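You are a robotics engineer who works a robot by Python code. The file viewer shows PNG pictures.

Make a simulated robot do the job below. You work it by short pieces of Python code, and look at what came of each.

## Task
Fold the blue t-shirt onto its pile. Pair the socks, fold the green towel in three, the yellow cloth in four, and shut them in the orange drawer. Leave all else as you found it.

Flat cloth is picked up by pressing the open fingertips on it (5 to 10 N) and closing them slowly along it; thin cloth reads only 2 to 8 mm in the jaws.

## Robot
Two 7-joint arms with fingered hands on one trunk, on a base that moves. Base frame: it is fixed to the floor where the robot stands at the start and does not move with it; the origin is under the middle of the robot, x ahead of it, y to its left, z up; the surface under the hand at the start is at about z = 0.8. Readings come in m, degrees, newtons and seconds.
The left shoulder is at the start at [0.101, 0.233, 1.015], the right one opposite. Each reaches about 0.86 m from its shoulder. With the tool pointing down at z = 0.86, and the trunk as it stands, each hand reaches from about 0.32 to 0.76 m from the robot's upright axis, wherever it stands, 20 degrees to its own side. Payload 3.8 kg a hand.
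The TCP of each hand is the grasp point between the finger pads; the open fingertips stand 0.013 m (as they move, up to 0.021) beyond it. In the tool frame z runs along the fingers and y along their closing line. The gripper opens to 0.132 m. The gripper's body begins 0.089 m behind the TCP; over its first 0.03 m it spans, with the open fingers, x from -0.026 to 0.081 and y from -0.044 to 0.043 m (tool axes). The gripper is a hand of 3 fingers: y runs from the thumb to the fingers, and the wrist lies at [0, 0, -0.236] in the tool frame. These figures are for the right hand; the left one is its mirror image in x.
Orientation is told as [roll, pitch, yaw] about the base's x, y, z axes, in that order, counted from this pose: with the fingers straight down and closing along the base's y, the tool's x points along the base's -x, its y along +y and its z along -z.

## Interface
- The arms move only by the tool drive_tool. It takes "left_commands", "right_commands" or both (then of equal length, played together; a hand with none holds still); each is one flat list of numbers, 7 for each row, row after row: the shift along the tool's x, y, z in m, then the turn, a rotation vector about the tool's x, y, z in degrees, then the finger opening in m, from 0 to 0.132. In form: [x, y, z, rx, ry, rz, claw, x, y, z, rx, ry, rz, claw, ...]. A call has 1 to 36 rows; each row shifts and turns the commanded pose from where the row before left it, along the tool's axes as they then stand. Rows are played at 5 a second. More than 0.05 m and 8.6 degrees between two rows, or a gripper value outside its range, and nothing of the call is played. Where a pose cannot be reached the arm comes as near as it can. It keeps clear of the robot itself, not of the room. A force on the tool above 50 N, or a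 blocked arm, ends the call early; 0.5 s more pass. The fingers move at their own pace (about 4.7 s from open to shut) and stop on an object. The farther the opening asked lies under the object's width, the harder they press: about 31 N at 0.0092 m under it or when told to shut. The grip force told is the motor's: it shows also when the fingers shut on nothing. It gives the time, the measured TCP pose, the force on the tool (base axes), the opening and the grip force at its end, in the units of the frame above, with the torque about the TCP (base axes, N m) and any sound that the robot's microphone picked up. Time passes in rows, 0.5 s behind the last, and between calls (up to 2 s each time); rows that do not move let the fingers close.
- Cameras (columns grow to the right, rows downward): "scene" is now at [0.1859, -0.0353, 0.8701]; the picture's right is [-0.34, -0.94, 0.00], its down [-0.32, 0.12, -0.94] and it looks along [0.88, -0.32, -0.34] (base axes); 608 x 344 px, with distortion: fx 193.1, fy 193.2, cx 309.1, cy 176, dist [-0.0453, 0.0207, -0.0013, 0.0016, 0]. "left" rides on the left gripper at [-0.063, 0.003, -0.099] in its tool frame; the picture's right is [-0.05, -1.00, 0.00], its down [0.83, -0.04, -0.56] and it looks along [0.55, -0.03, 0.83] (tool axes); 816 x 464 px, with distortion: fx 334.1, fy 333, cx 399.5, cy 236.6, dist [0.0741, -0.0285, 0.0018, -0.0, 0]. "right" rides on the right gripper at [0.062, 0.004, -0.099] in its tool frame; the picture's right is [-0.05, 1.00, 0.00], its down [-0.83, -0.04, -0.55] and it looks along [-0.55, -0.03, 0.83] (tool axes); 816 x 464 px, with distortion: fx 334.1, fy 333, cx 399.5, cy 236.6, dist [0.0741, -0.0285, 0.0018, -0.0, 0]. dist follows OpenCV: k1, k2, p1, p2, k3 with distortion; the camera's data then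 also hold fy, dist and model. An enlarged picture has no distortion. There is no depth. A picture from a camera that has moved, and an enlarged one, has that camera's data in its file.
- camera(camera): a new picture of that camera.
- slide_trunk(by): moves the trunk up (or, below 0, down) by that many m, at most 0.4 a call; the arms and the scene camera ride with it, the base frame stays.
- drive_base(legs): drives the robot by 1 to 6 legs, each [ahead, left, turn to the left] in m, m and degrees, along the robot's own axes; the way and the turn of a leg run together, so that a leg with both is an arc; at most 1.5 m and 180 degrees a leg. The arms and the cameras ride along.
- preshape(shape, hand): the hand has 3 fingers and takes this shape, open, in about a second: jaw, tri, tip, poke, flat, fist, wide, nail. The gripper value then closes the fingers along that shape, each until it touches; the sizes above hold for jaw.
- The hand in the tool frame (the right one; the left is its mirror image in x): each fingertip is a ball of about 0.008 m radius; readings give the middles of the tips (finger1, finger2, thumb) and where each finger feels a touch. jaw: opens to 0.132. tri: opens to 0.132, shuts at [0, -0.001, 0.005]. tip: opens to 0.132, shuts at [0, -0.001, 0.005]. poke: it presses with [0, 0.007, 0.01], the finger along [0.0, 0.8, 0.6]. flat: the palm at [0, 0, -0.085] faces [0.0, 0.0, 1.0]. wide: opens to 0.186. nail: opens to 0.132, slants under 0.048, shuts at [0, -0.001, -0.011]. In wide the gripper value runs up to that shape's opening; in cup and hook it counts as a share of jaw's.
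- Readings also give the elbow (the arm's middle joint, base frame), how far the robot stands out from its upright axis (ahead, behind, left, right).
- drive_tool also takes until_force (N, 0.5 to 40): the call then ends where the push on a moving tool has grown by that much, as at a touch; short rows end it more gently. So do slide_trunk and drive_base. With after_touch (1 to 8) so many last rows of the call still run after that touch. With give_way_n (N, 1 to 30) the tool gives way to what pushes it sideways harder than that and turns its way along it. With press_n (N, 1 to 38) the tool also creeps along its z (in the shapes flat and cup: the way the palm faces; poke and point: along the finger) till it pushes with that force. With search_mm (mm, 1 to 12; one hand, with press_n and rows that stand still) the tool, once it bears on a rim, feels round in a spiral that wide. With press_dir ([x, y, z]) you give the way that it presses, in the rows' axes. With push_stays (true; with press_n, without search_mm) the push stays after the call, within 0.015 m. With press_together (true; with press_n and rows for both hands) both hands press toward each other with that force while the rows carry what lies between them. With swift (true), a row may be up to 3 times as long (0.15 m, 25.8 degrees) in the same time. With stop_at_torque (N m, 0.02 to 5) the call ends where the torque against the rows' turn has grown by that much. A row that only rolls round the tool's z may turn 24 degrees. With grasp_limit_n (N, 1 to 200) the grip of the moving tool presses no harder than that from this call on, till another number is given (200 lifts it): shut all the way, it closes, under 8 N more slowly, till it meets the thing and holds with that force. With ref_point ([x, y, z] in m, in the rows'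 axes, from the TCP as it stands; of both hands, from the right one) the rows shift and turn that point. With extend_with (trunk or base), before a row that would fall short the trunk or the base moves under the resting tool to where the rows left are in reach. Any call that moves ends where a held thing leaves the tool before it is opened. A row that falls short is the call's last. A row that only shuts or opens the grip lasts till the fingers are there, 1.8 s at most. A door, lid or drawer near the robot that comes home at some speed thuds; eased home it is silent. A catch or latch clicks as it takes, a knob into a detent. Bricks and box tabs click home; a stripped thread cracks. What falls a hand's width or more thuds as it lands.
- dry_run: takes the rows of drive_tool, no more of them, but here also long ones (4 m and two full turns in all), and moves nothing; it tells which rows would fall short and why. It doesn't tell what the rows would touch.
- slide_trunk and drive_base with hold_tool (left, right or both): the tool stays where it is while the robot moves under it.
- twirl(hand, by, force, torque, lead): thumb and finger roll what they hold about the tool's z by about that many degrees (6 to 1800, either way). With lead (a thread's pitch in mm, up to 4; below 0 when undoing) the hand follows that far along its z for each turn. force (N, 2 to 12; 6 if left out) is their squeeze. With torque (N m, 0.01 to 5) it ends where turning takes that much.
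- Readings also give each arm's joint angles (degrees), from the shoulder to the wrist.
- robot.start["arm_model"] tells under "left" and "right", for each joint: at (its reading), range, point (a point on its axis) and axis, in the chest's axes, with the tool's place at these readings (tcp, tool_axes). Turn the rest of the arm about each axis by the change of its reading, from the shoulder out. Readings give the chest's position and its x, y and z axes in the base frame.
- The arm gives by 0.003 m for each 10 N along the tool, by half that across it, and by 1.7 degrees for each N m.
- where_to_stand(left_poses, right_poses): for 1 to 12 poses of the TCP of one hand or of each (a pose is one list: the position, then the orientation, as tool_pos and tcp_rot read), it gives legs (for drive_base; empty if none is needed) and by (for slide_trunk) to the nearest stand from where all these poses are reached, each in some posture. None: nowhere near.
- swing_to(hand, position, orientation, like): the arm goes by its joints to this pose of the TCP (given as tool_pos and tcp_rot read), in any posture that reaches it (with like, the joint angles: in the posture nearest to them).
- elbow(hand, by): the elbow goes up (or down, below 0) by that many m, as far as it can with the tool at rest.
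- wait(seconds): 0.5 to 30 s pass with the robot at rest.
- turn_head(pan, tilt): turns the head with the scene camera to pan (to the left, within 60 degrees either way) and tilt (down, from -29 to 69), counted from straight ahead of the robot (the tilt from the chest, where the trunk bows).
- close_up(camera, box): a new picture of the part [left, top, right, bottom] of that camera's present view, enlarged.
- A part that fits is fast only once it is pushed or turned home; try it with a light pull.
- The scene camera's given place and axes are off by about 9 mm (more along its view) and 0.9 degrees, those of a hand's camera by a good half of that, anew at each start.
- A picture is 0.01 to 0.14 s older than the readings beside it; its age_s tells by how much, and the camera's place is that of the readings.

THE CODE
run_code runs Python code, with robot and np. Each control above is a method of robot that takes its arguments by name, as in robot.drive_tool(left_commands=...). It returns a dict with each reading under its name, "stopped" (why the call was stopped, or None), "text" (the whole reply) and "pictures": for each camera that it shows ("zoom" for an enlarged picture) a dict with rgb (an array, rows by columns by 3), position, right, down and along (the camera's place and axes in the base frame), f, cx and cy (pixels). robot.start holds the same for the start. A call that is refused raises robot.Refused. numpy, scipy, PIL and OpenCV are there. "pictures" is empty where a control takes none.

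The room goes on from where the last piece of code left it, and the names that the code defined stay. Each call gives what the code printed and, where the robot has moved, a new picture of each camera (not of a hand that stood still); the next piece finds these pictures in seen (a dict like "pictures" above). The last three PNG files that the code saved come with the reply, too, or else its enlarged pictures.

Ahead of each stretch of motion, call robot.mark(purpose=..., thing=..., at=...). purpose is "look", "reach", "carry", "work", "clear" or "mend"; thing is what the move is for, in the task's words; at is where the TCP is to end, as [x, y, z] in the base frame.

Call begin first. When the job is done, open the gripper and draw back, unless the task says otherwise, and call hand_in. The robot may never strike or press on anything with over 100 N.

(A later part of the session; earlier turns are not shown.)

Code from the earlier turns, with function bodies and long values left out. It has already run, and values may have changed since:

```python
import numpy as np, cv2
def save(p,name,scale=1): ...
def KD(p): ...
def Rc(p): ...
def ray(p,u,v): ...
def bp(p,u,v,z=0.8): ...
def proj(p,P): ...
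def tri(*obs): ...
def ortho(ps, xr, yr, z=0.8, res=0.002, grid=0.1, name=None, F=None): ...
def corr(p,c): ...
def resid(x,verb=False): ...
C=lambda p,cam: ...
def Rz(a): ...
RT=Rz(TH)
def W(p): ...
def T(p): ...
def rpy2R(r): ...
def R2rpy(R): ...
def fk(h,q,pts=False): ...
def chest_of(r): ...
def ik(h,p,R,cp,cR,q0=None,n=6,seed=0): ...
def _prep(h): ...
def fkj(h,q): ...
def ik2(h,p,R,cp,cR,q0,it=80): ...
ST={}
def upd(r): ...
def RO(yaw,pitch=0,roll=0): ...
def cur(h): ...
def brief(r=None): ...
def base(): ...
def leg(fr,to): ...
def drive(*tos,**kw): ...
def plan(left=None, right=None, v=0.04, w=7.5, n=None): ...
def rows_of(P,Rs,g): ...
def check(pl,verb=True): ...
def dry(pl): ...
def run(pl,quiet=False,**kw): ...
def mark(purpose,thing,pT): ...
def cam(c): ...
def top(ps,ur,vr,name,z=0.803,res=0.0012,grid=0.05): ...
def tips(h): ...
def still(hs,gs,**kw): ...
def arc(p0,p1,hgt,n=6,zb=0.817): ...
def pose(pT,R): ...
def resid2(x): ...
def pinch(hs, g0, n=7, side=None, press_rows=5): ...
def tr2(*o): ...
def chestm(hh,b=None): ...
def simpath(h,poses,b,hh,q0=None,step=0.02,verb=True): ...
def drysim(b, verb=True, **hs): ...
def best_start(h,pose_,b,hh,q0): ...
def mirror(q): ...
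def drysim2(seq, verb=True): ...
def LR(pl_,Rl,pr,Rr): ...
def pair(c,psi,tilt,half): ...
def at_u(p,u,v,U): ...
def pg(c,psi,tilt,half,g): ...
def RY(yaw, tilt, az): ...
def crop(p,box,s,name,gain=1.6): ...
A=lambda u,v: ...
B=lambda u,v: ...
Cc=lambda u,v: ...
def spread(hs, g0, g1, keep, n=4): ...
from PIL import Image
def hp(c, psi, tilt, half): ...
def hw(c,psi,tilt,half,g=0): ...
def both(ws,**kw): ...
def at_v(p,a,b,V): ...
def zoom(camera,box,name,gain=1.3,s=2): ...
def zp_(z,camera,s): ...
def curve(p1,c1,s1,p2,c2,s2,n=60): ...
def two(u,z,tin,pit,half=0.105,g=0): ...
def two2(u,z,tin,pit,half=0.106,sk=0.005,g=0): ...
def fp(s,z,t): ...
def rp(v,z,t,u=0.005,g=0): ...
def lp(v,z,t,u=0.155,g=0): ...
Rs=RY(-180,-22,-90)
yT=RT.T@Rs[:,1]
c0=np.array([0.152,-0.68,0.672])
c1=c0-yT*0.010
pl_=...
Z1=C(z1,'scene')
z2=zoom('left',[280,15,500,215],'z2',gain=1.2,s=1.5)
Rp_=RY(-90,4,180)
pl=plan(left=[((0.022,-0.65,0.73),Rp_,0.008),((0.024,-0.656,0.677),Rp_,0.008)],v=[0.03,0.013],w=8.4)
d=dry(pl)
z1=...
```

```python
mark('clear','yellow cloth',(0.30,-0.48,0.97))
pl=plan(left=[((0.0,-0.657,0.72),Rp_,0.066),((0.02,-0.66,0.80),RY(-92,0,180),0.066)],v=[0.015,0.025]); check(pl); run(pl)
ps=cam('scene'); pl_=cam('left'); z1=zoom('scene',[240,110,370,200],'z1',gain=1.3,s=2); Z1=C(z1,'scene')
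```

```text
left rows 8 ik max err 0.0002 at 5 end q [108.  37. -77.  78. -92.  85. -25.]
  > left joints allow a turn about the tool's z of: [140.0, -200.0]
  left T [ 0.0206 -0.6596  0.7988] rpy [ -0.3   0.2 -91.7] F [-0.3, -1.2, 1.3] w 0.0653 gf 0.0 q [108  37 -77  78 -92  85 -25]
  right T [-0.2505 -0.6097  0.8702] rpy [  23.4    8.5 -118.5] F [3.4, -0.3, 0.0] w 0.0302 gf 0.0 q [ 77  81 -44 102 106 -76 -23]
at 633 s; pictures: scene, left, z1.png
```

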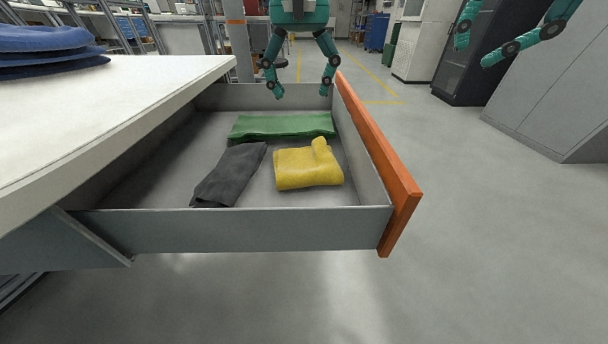

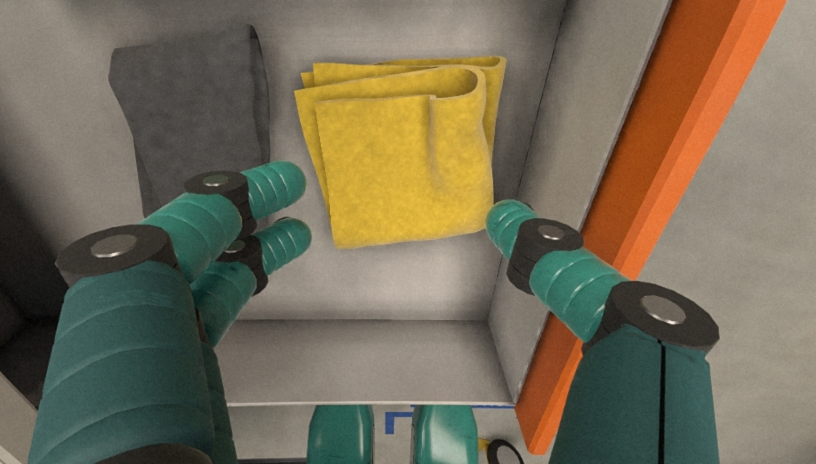

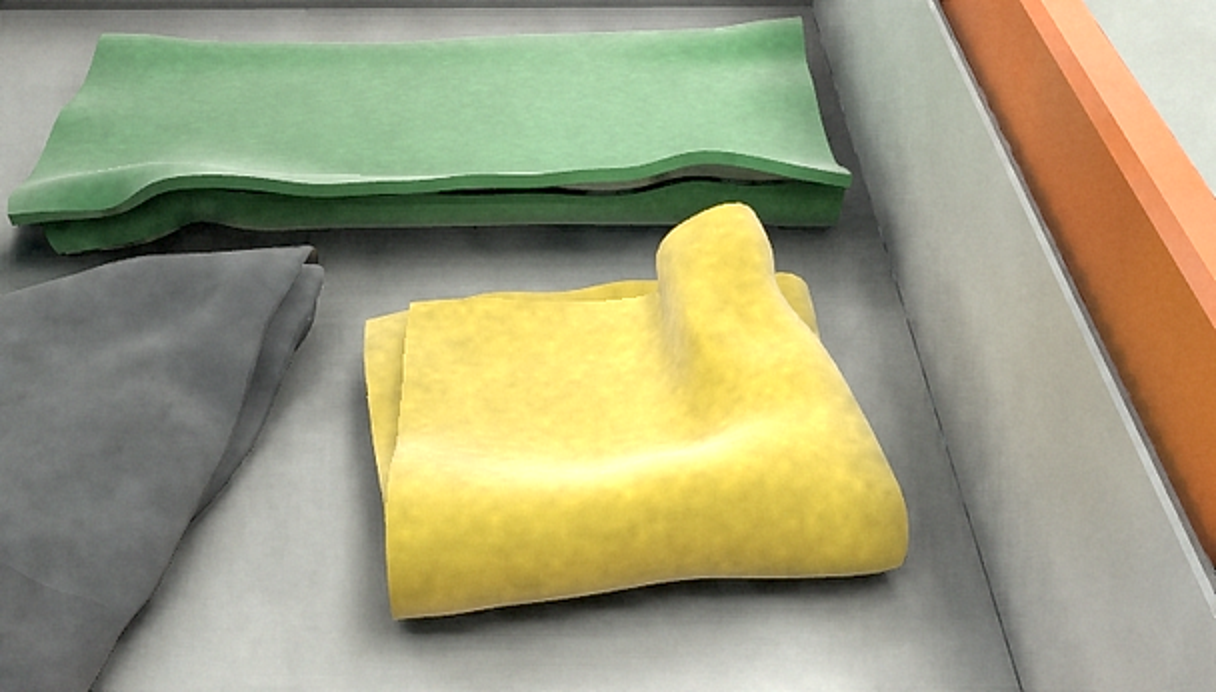

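```python
mark('reach','orange drawer',(-0.132,-0.67,0.727))
Rd=RY(-180,55,0)
pl=plan(left=[((0.10,-0.60,0.90),RY(-105,0,180),0.07),((0.26,-0.48,0.98),RY(-120,5,-90),0.08),((0.27,-0.47,0.98),RY(-120,5,-90),0.08)],
        right=[((-0.23,-0.64,0.82),RY(-145,38,-5),0.018),((-0.165,-0.668,0.745),Rd,0.006),((-0.136,-0.67,0.727),Rd,0.004)],v=[0.03,0.03,0.012],w=7)
check(pl); d=dry(pl)
drysim(base(),right=[((-0.136,-0.67,0.727),Rd),((0.0,-0.67,0.727),Rd),((0.13,-0.67,0.727),Rd),((0.27,-0.67,0.727),Rd)])
pr_=cam('right'); ps=cam('scene')
print('panel top near outer corner',T(bp(ps,422.5,194,0.765)).round(3),'far',T(bp(ps,340,71,0.765)).round(3))
```

```text
left rows 16 ik max err 0.0002 at 14 end q [111. 100. -58. 136. -68.  93. -53.]
right rows 16 ik max err 0.0003 at 12 end q [ 70.  53. -49.  68. 124. -64.   4.]
DRY every row is in reach
left fingertips at the last pose, as now bent (base frame): [[0.177, -0.556, 0.978], [0.194, -0.539, 0.977], [0.126, -0.491, 0.975]]
right fingertips at the last pose, as now bent (base frame): [[-0.277, -0.648, 0.734], [-0.291, -0.644, 0.715], [-0.275, -0.6, 0.725]]
[  0.01  -0.1  -92.  ] right hand would fall short: row 3, 4 (row 3: the arm would meet the other arm; short by 0.057 m and 0.0 degrees; the last pose is in reach with the trunk moved by -0.25 m; with extend_with the robot looks for a place from which the rows are in reach)
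panel top near outer corner [-0.107 -0.414  0.765] far [-0.109 -0.972  0.765]
at 633 s; pictures: scene
```

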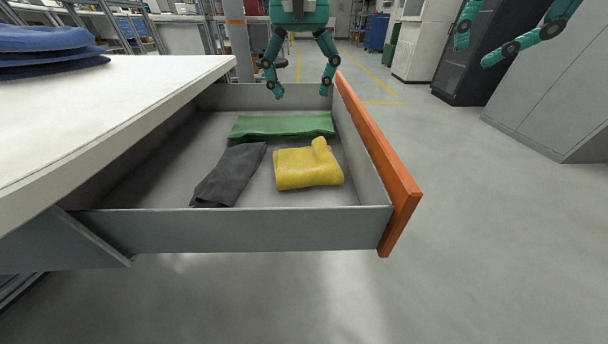

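```python
run(pl)
ps=cam('scene'); pr_=cam('right'); z1=zoom('scene',[170,95,380,225],'z1',gain=1.5,s=2)
pl=plan(right=[((0.265,-0.67,0.727),Rd,0.004)],v=0.03); check(pl); d=dry(pl)
```

```text
> left joints allow a turn about the tool's z of: [120.0, -220.0]
  > right joints allow a turn about the tool's z of: [180.0, -180.0]
  left T [ 0.2698 -0.4705  0.981 ] rpy [   2.3   -4.3 -120. ] F [0.0, -0.8, 1.3] w 0.079 gf 0.0 q [111 100 -58 136 -68  93 -54]
  right T [-0.1361 -0.6709  0.7274] rpy [   0.7   55.3 -179.3] F [3.2, 0.1, 0.2] w 0.0043 gf 0.0 q [ 70  52 -48  67 124 -64   3]
right rows 14 ik max err 0.0003 at 14 end q [ 94.   0. -59.  29. 112. -46.  17.]
DRY every row is in reach
right fingertips at the last pose, as now bent (base frame): [[0.116, -0.725, 0.733], [0.103, -0.722, 0.713], [0.113, -0.702, 0.724]]
at 637 s; pictures: scene, right, left, z1.png
```

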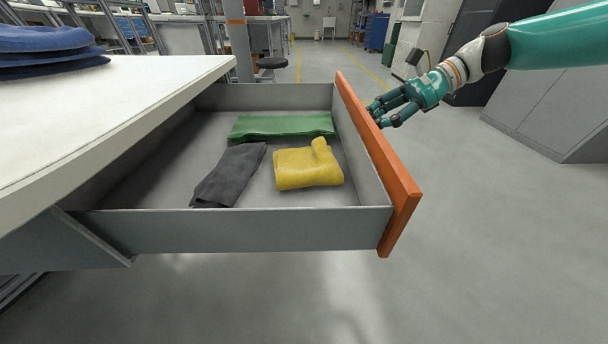

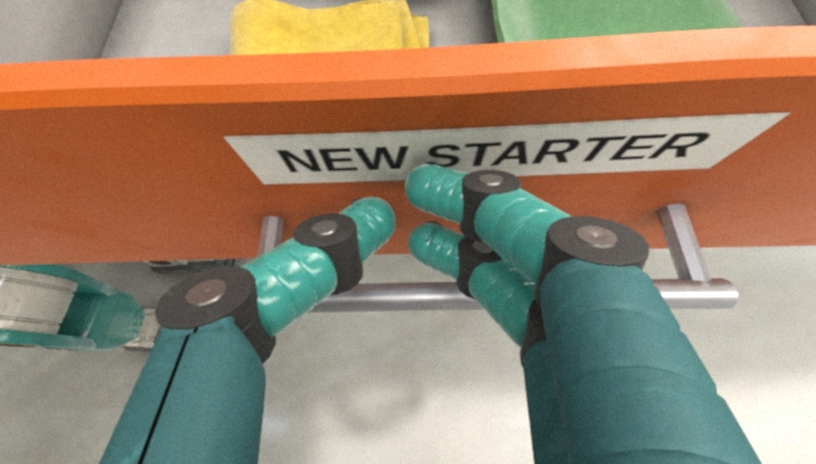

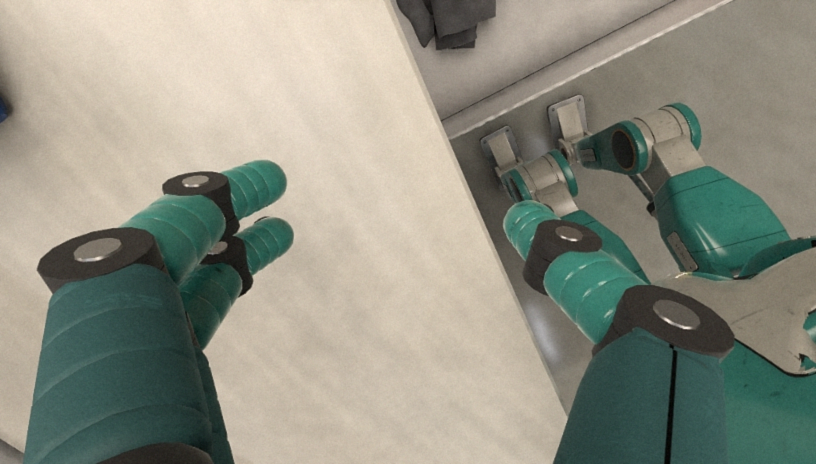

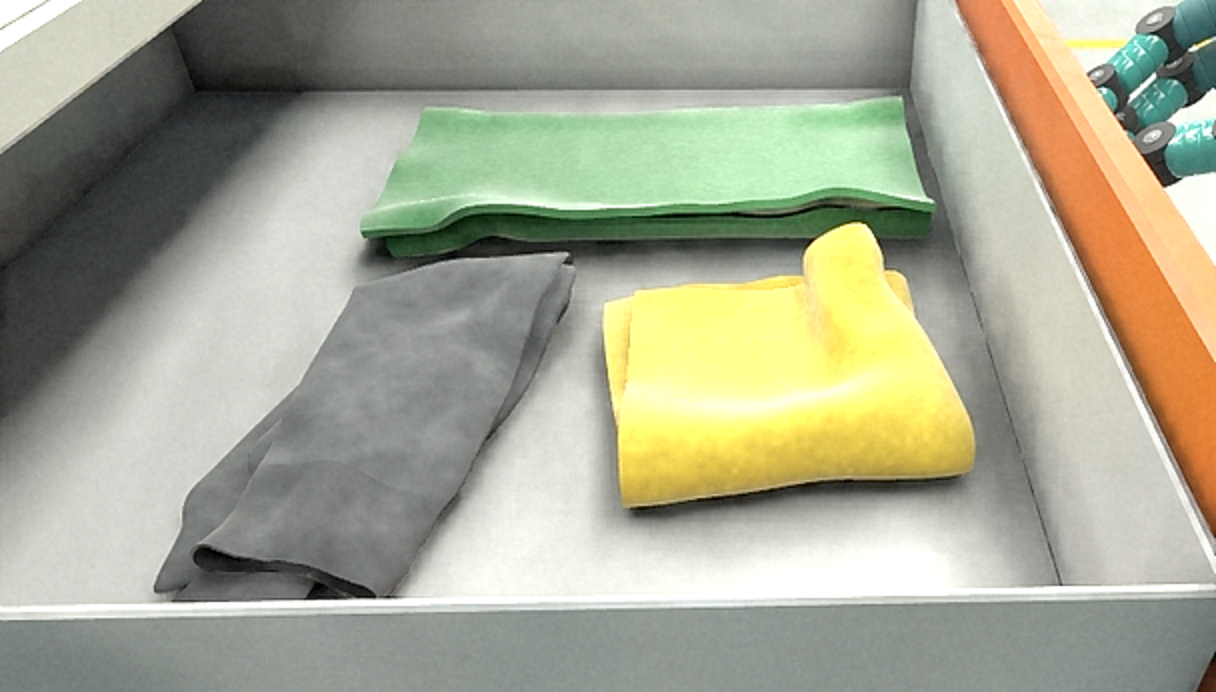

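```python
mark('work','orange drawer',(0.24,-0.67,0.727))
pl=plan(right=[((-0.118,-0.67,0.727),Rd,0.004),((0.04,-0.67,0.727),Rd,0.004),((0.17,-0.67,0.727),Rd,0.004),((0.198,-0.67,0.727),Rd,0.004)],v=[0.005,0.02,0.02,0.008])
r=run(pl); print(T(ST['right_elbow']))
if not r.get('stopped'):
    pl=plan(right=[((0.262,-0.67,0.727),Rd,0.004)],v=0.0035); r=run(pl,until_force=7)
ps=cam('scene'); Image.fromarray(ps['rgb']).resize((1216,688)).save('s.png')
```

```text
> right joints allow a turn about the tool's z of: [170.0, -190.0]
  left T [ 0.2697 -0.4706  0.981 ] rpy [   2.3   -4.3 -120. ] F [-0.3, -0.8, 1.7] w 0.079 gf 0.1 q [111 100 -58 136 -68  93 -53]
  right T [ 0.1978 -0.6704  0.7262] rpy [   0.1   54.9 -179.8] F [1.6, -0.6, -0.1] w 0.0043 gf 0.1 q [ 88  15 -61  50 109 -45  25]
[-0.1995 -0.4623  0.926 ]
STOPPED: stopped in row 14 (right hand): the force on the tool changed by as much as was asked; the commanded pose now lies on the row's line, as far along as the tool got
  > right joints allow a turn about the tool's z of: [160.0, -190.0]
  > heard: thud
  > stopped in row 14 (right hand): the force on the tool changed by as much as was asked; the commanded pose now lies on the row's line, as far along as the tool got
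  left T [ 0.2697 -0.4704  0.9811] rpy [   2.3   -4.3 -120. ] F [0.2, -0.5, 1.5] w 0.079 gf 0.2 q [111 100 -58 136 -68  93 -53]
  right T [ 0.2345 -0.6705  0.727 ] rpy [ -0.1  54.9 179.8] F [-3.7, 1.5, 0.6] w 0.0042 gf 0.0 q [ 90   8 -59  41 108 -45  23]
at 645 s; pictures: scene, right, s.png
```

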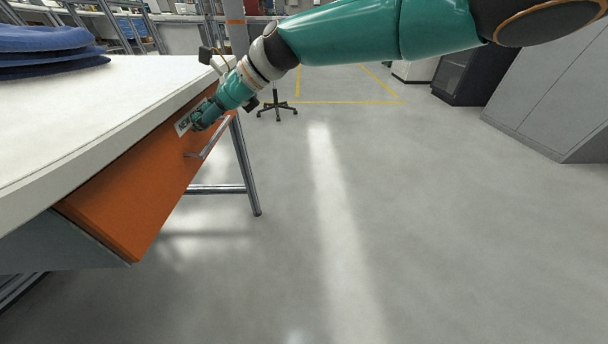

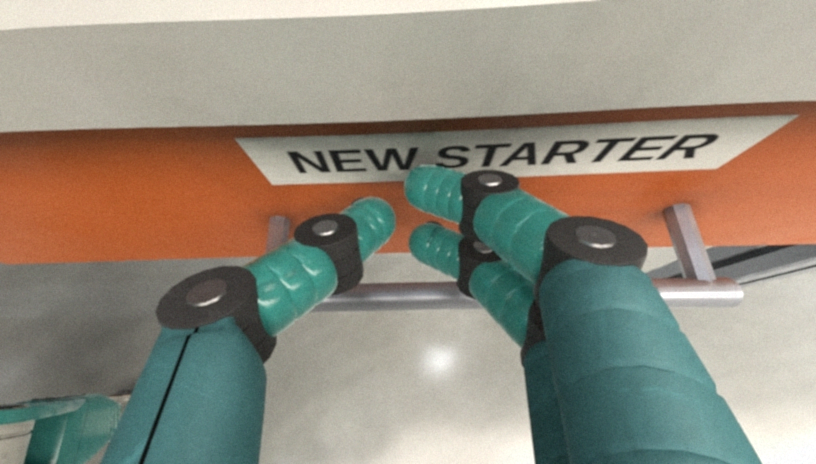

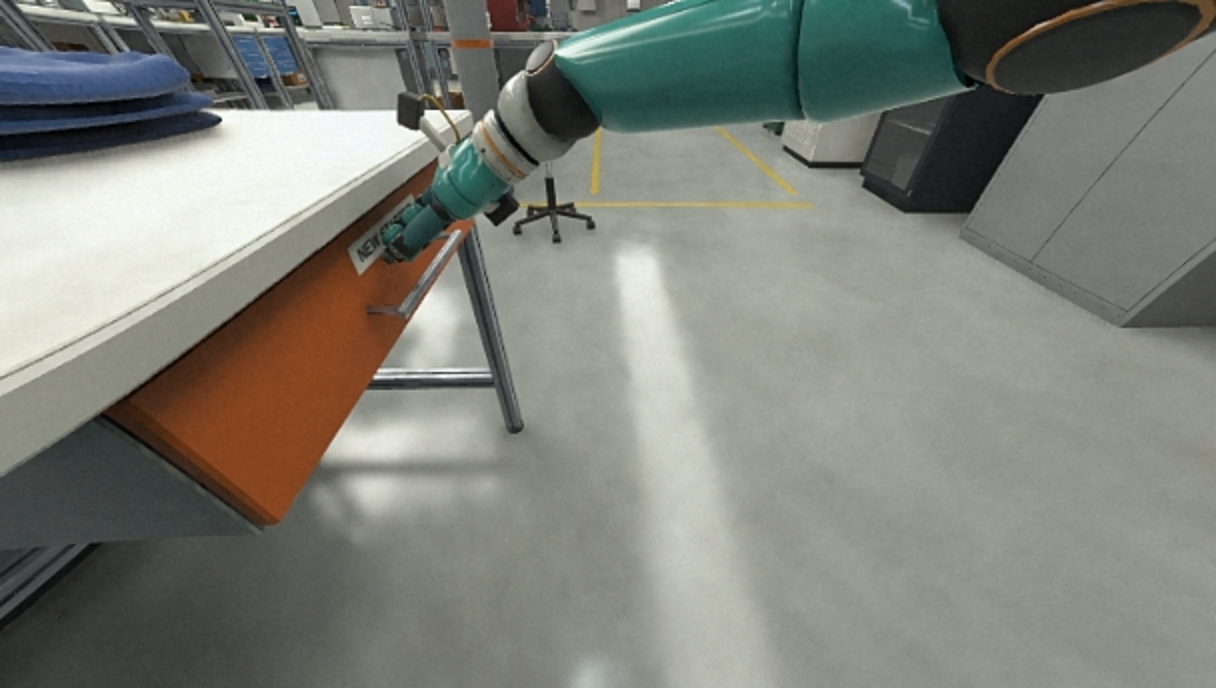

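```python
mark('clear','orange drawer',(-0.08,-0.52,0.92))
pl=plan(right=[((0.18,-0.665,0.745),Rd,0.02),((0.05,-0.60,0.85),RY(-165,35,-15),0.06),((-0.08,-0.53,0.93),RY(-150,15,-50),0.09)],v=[0.018,0.03,0.03],w=6,n=[3,7,6]); check(pl); d=dry(pl)
if 'every row' in d['text']: run(pl)
z1=zoom('scene',[20,170,200,290],'z1',gain=1.8,s=1.6)
r=upd(robot.turn_head(pan=45,tilt=30))
ps=cam('scene'); Image.fromarray(ps['rgb']).resize((1216,688)).save('s.png')
```

```text
right rows 17 ik max err 0.0000 at 1 end q [118.  66. -72. 127.  93. -79.  57.]
DRY every row is in reach
right fingertips at the last pose, as now bent (base frame): [[-0.183, -0.504, 0.928], [-0.206, -0.513, 0.927], [-0.2, -0.489, 0.924]]
  > right joints allow a turn about the tool's z of: [110.0, -220.0]
  left T [ 0.2698 -0.4705  0.9811] rpy [   2.3   -4.3 -120. ] F [0.0, -0.9, 1.6] w 0.079 gf 0.1 q [111 100 -58 136 -67  93 -53]
  right T [-0.0799 -0.5299  0.9307] rpy [  14.6    2.7 -149.6] F [0.5, 0.2, 0.0] w 0.0887 gf 0.0 q [118  66 -72 127  93 -79  57]
at 651 s; pictures: scene, right, z1.png, s.png
```

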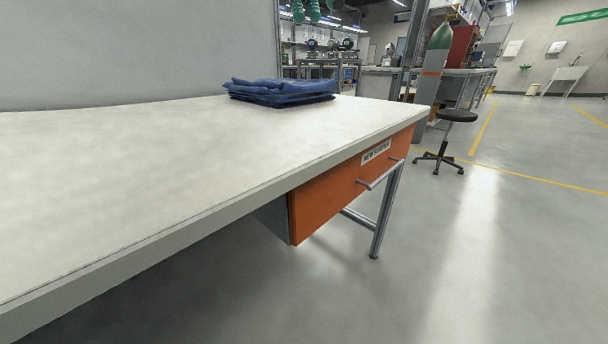

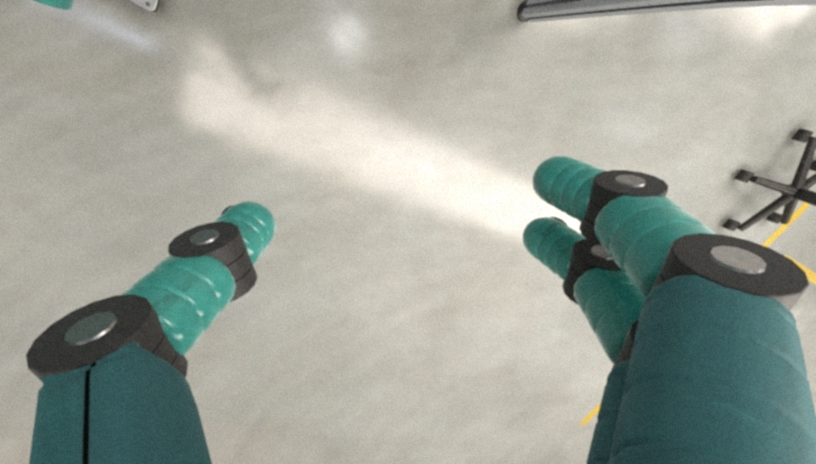

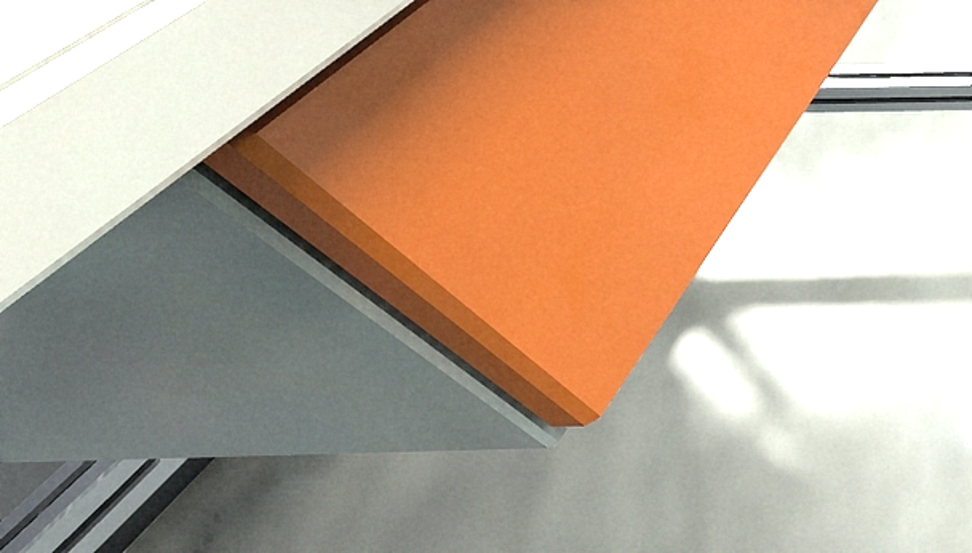

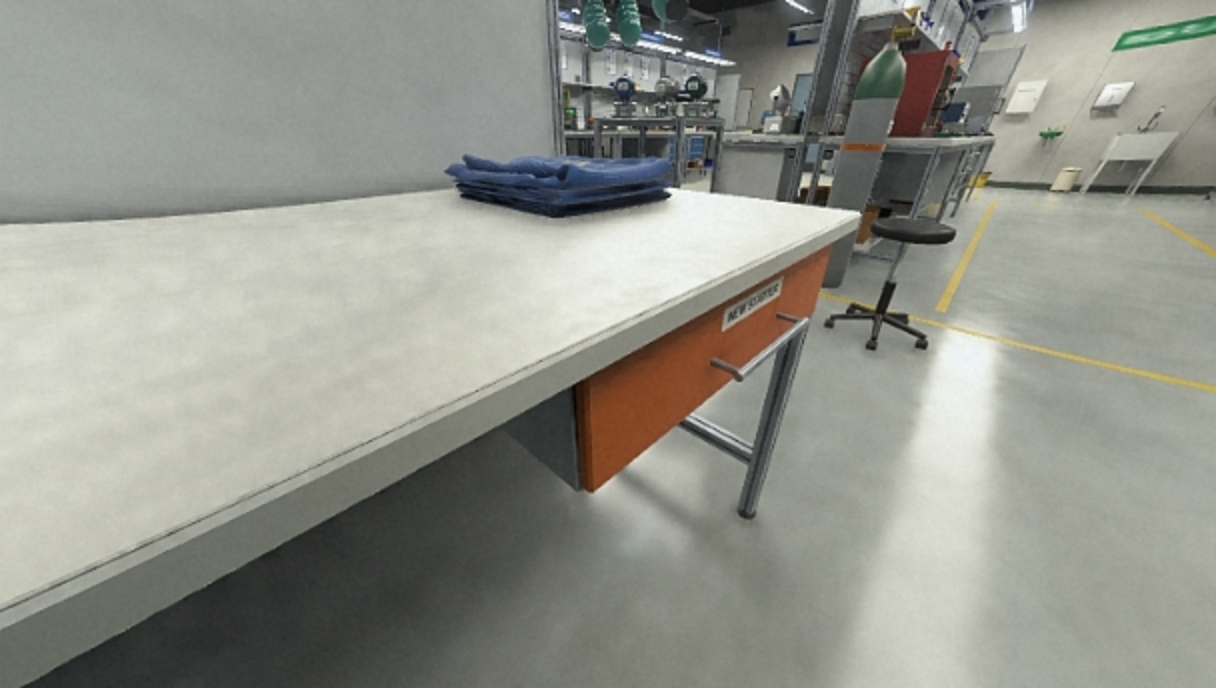

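```python
z1=zoom('scene',[205,55,355,130],'z1',gain=1.5,s=2)
print(ST['left_gripper_width'],ST['right_gripper_width'],T(cur('left')[0]),T(cur('right')[0]))
```

```text
0.079 0.0887 [ 0.27   -0.4706  0.9809] [-0.0795 -0.5303  0.9305]
at 651 s; pictures: z1.png
```

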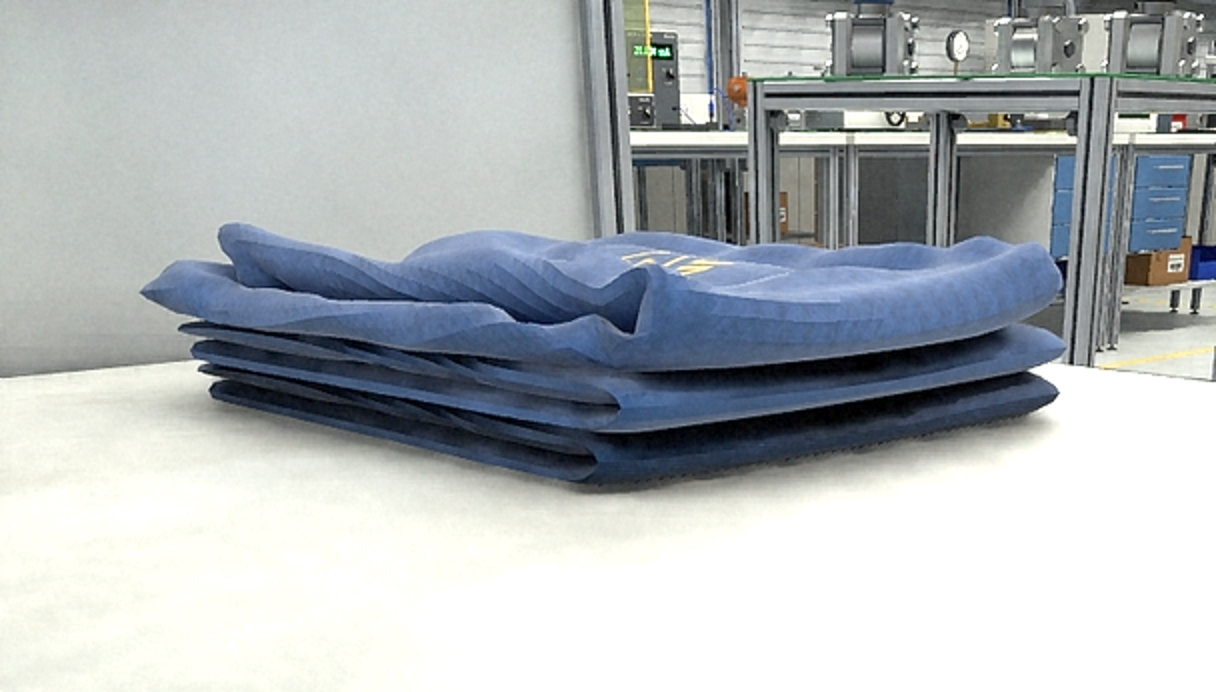

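Request:
hand_in()

```text
Handed in.
```

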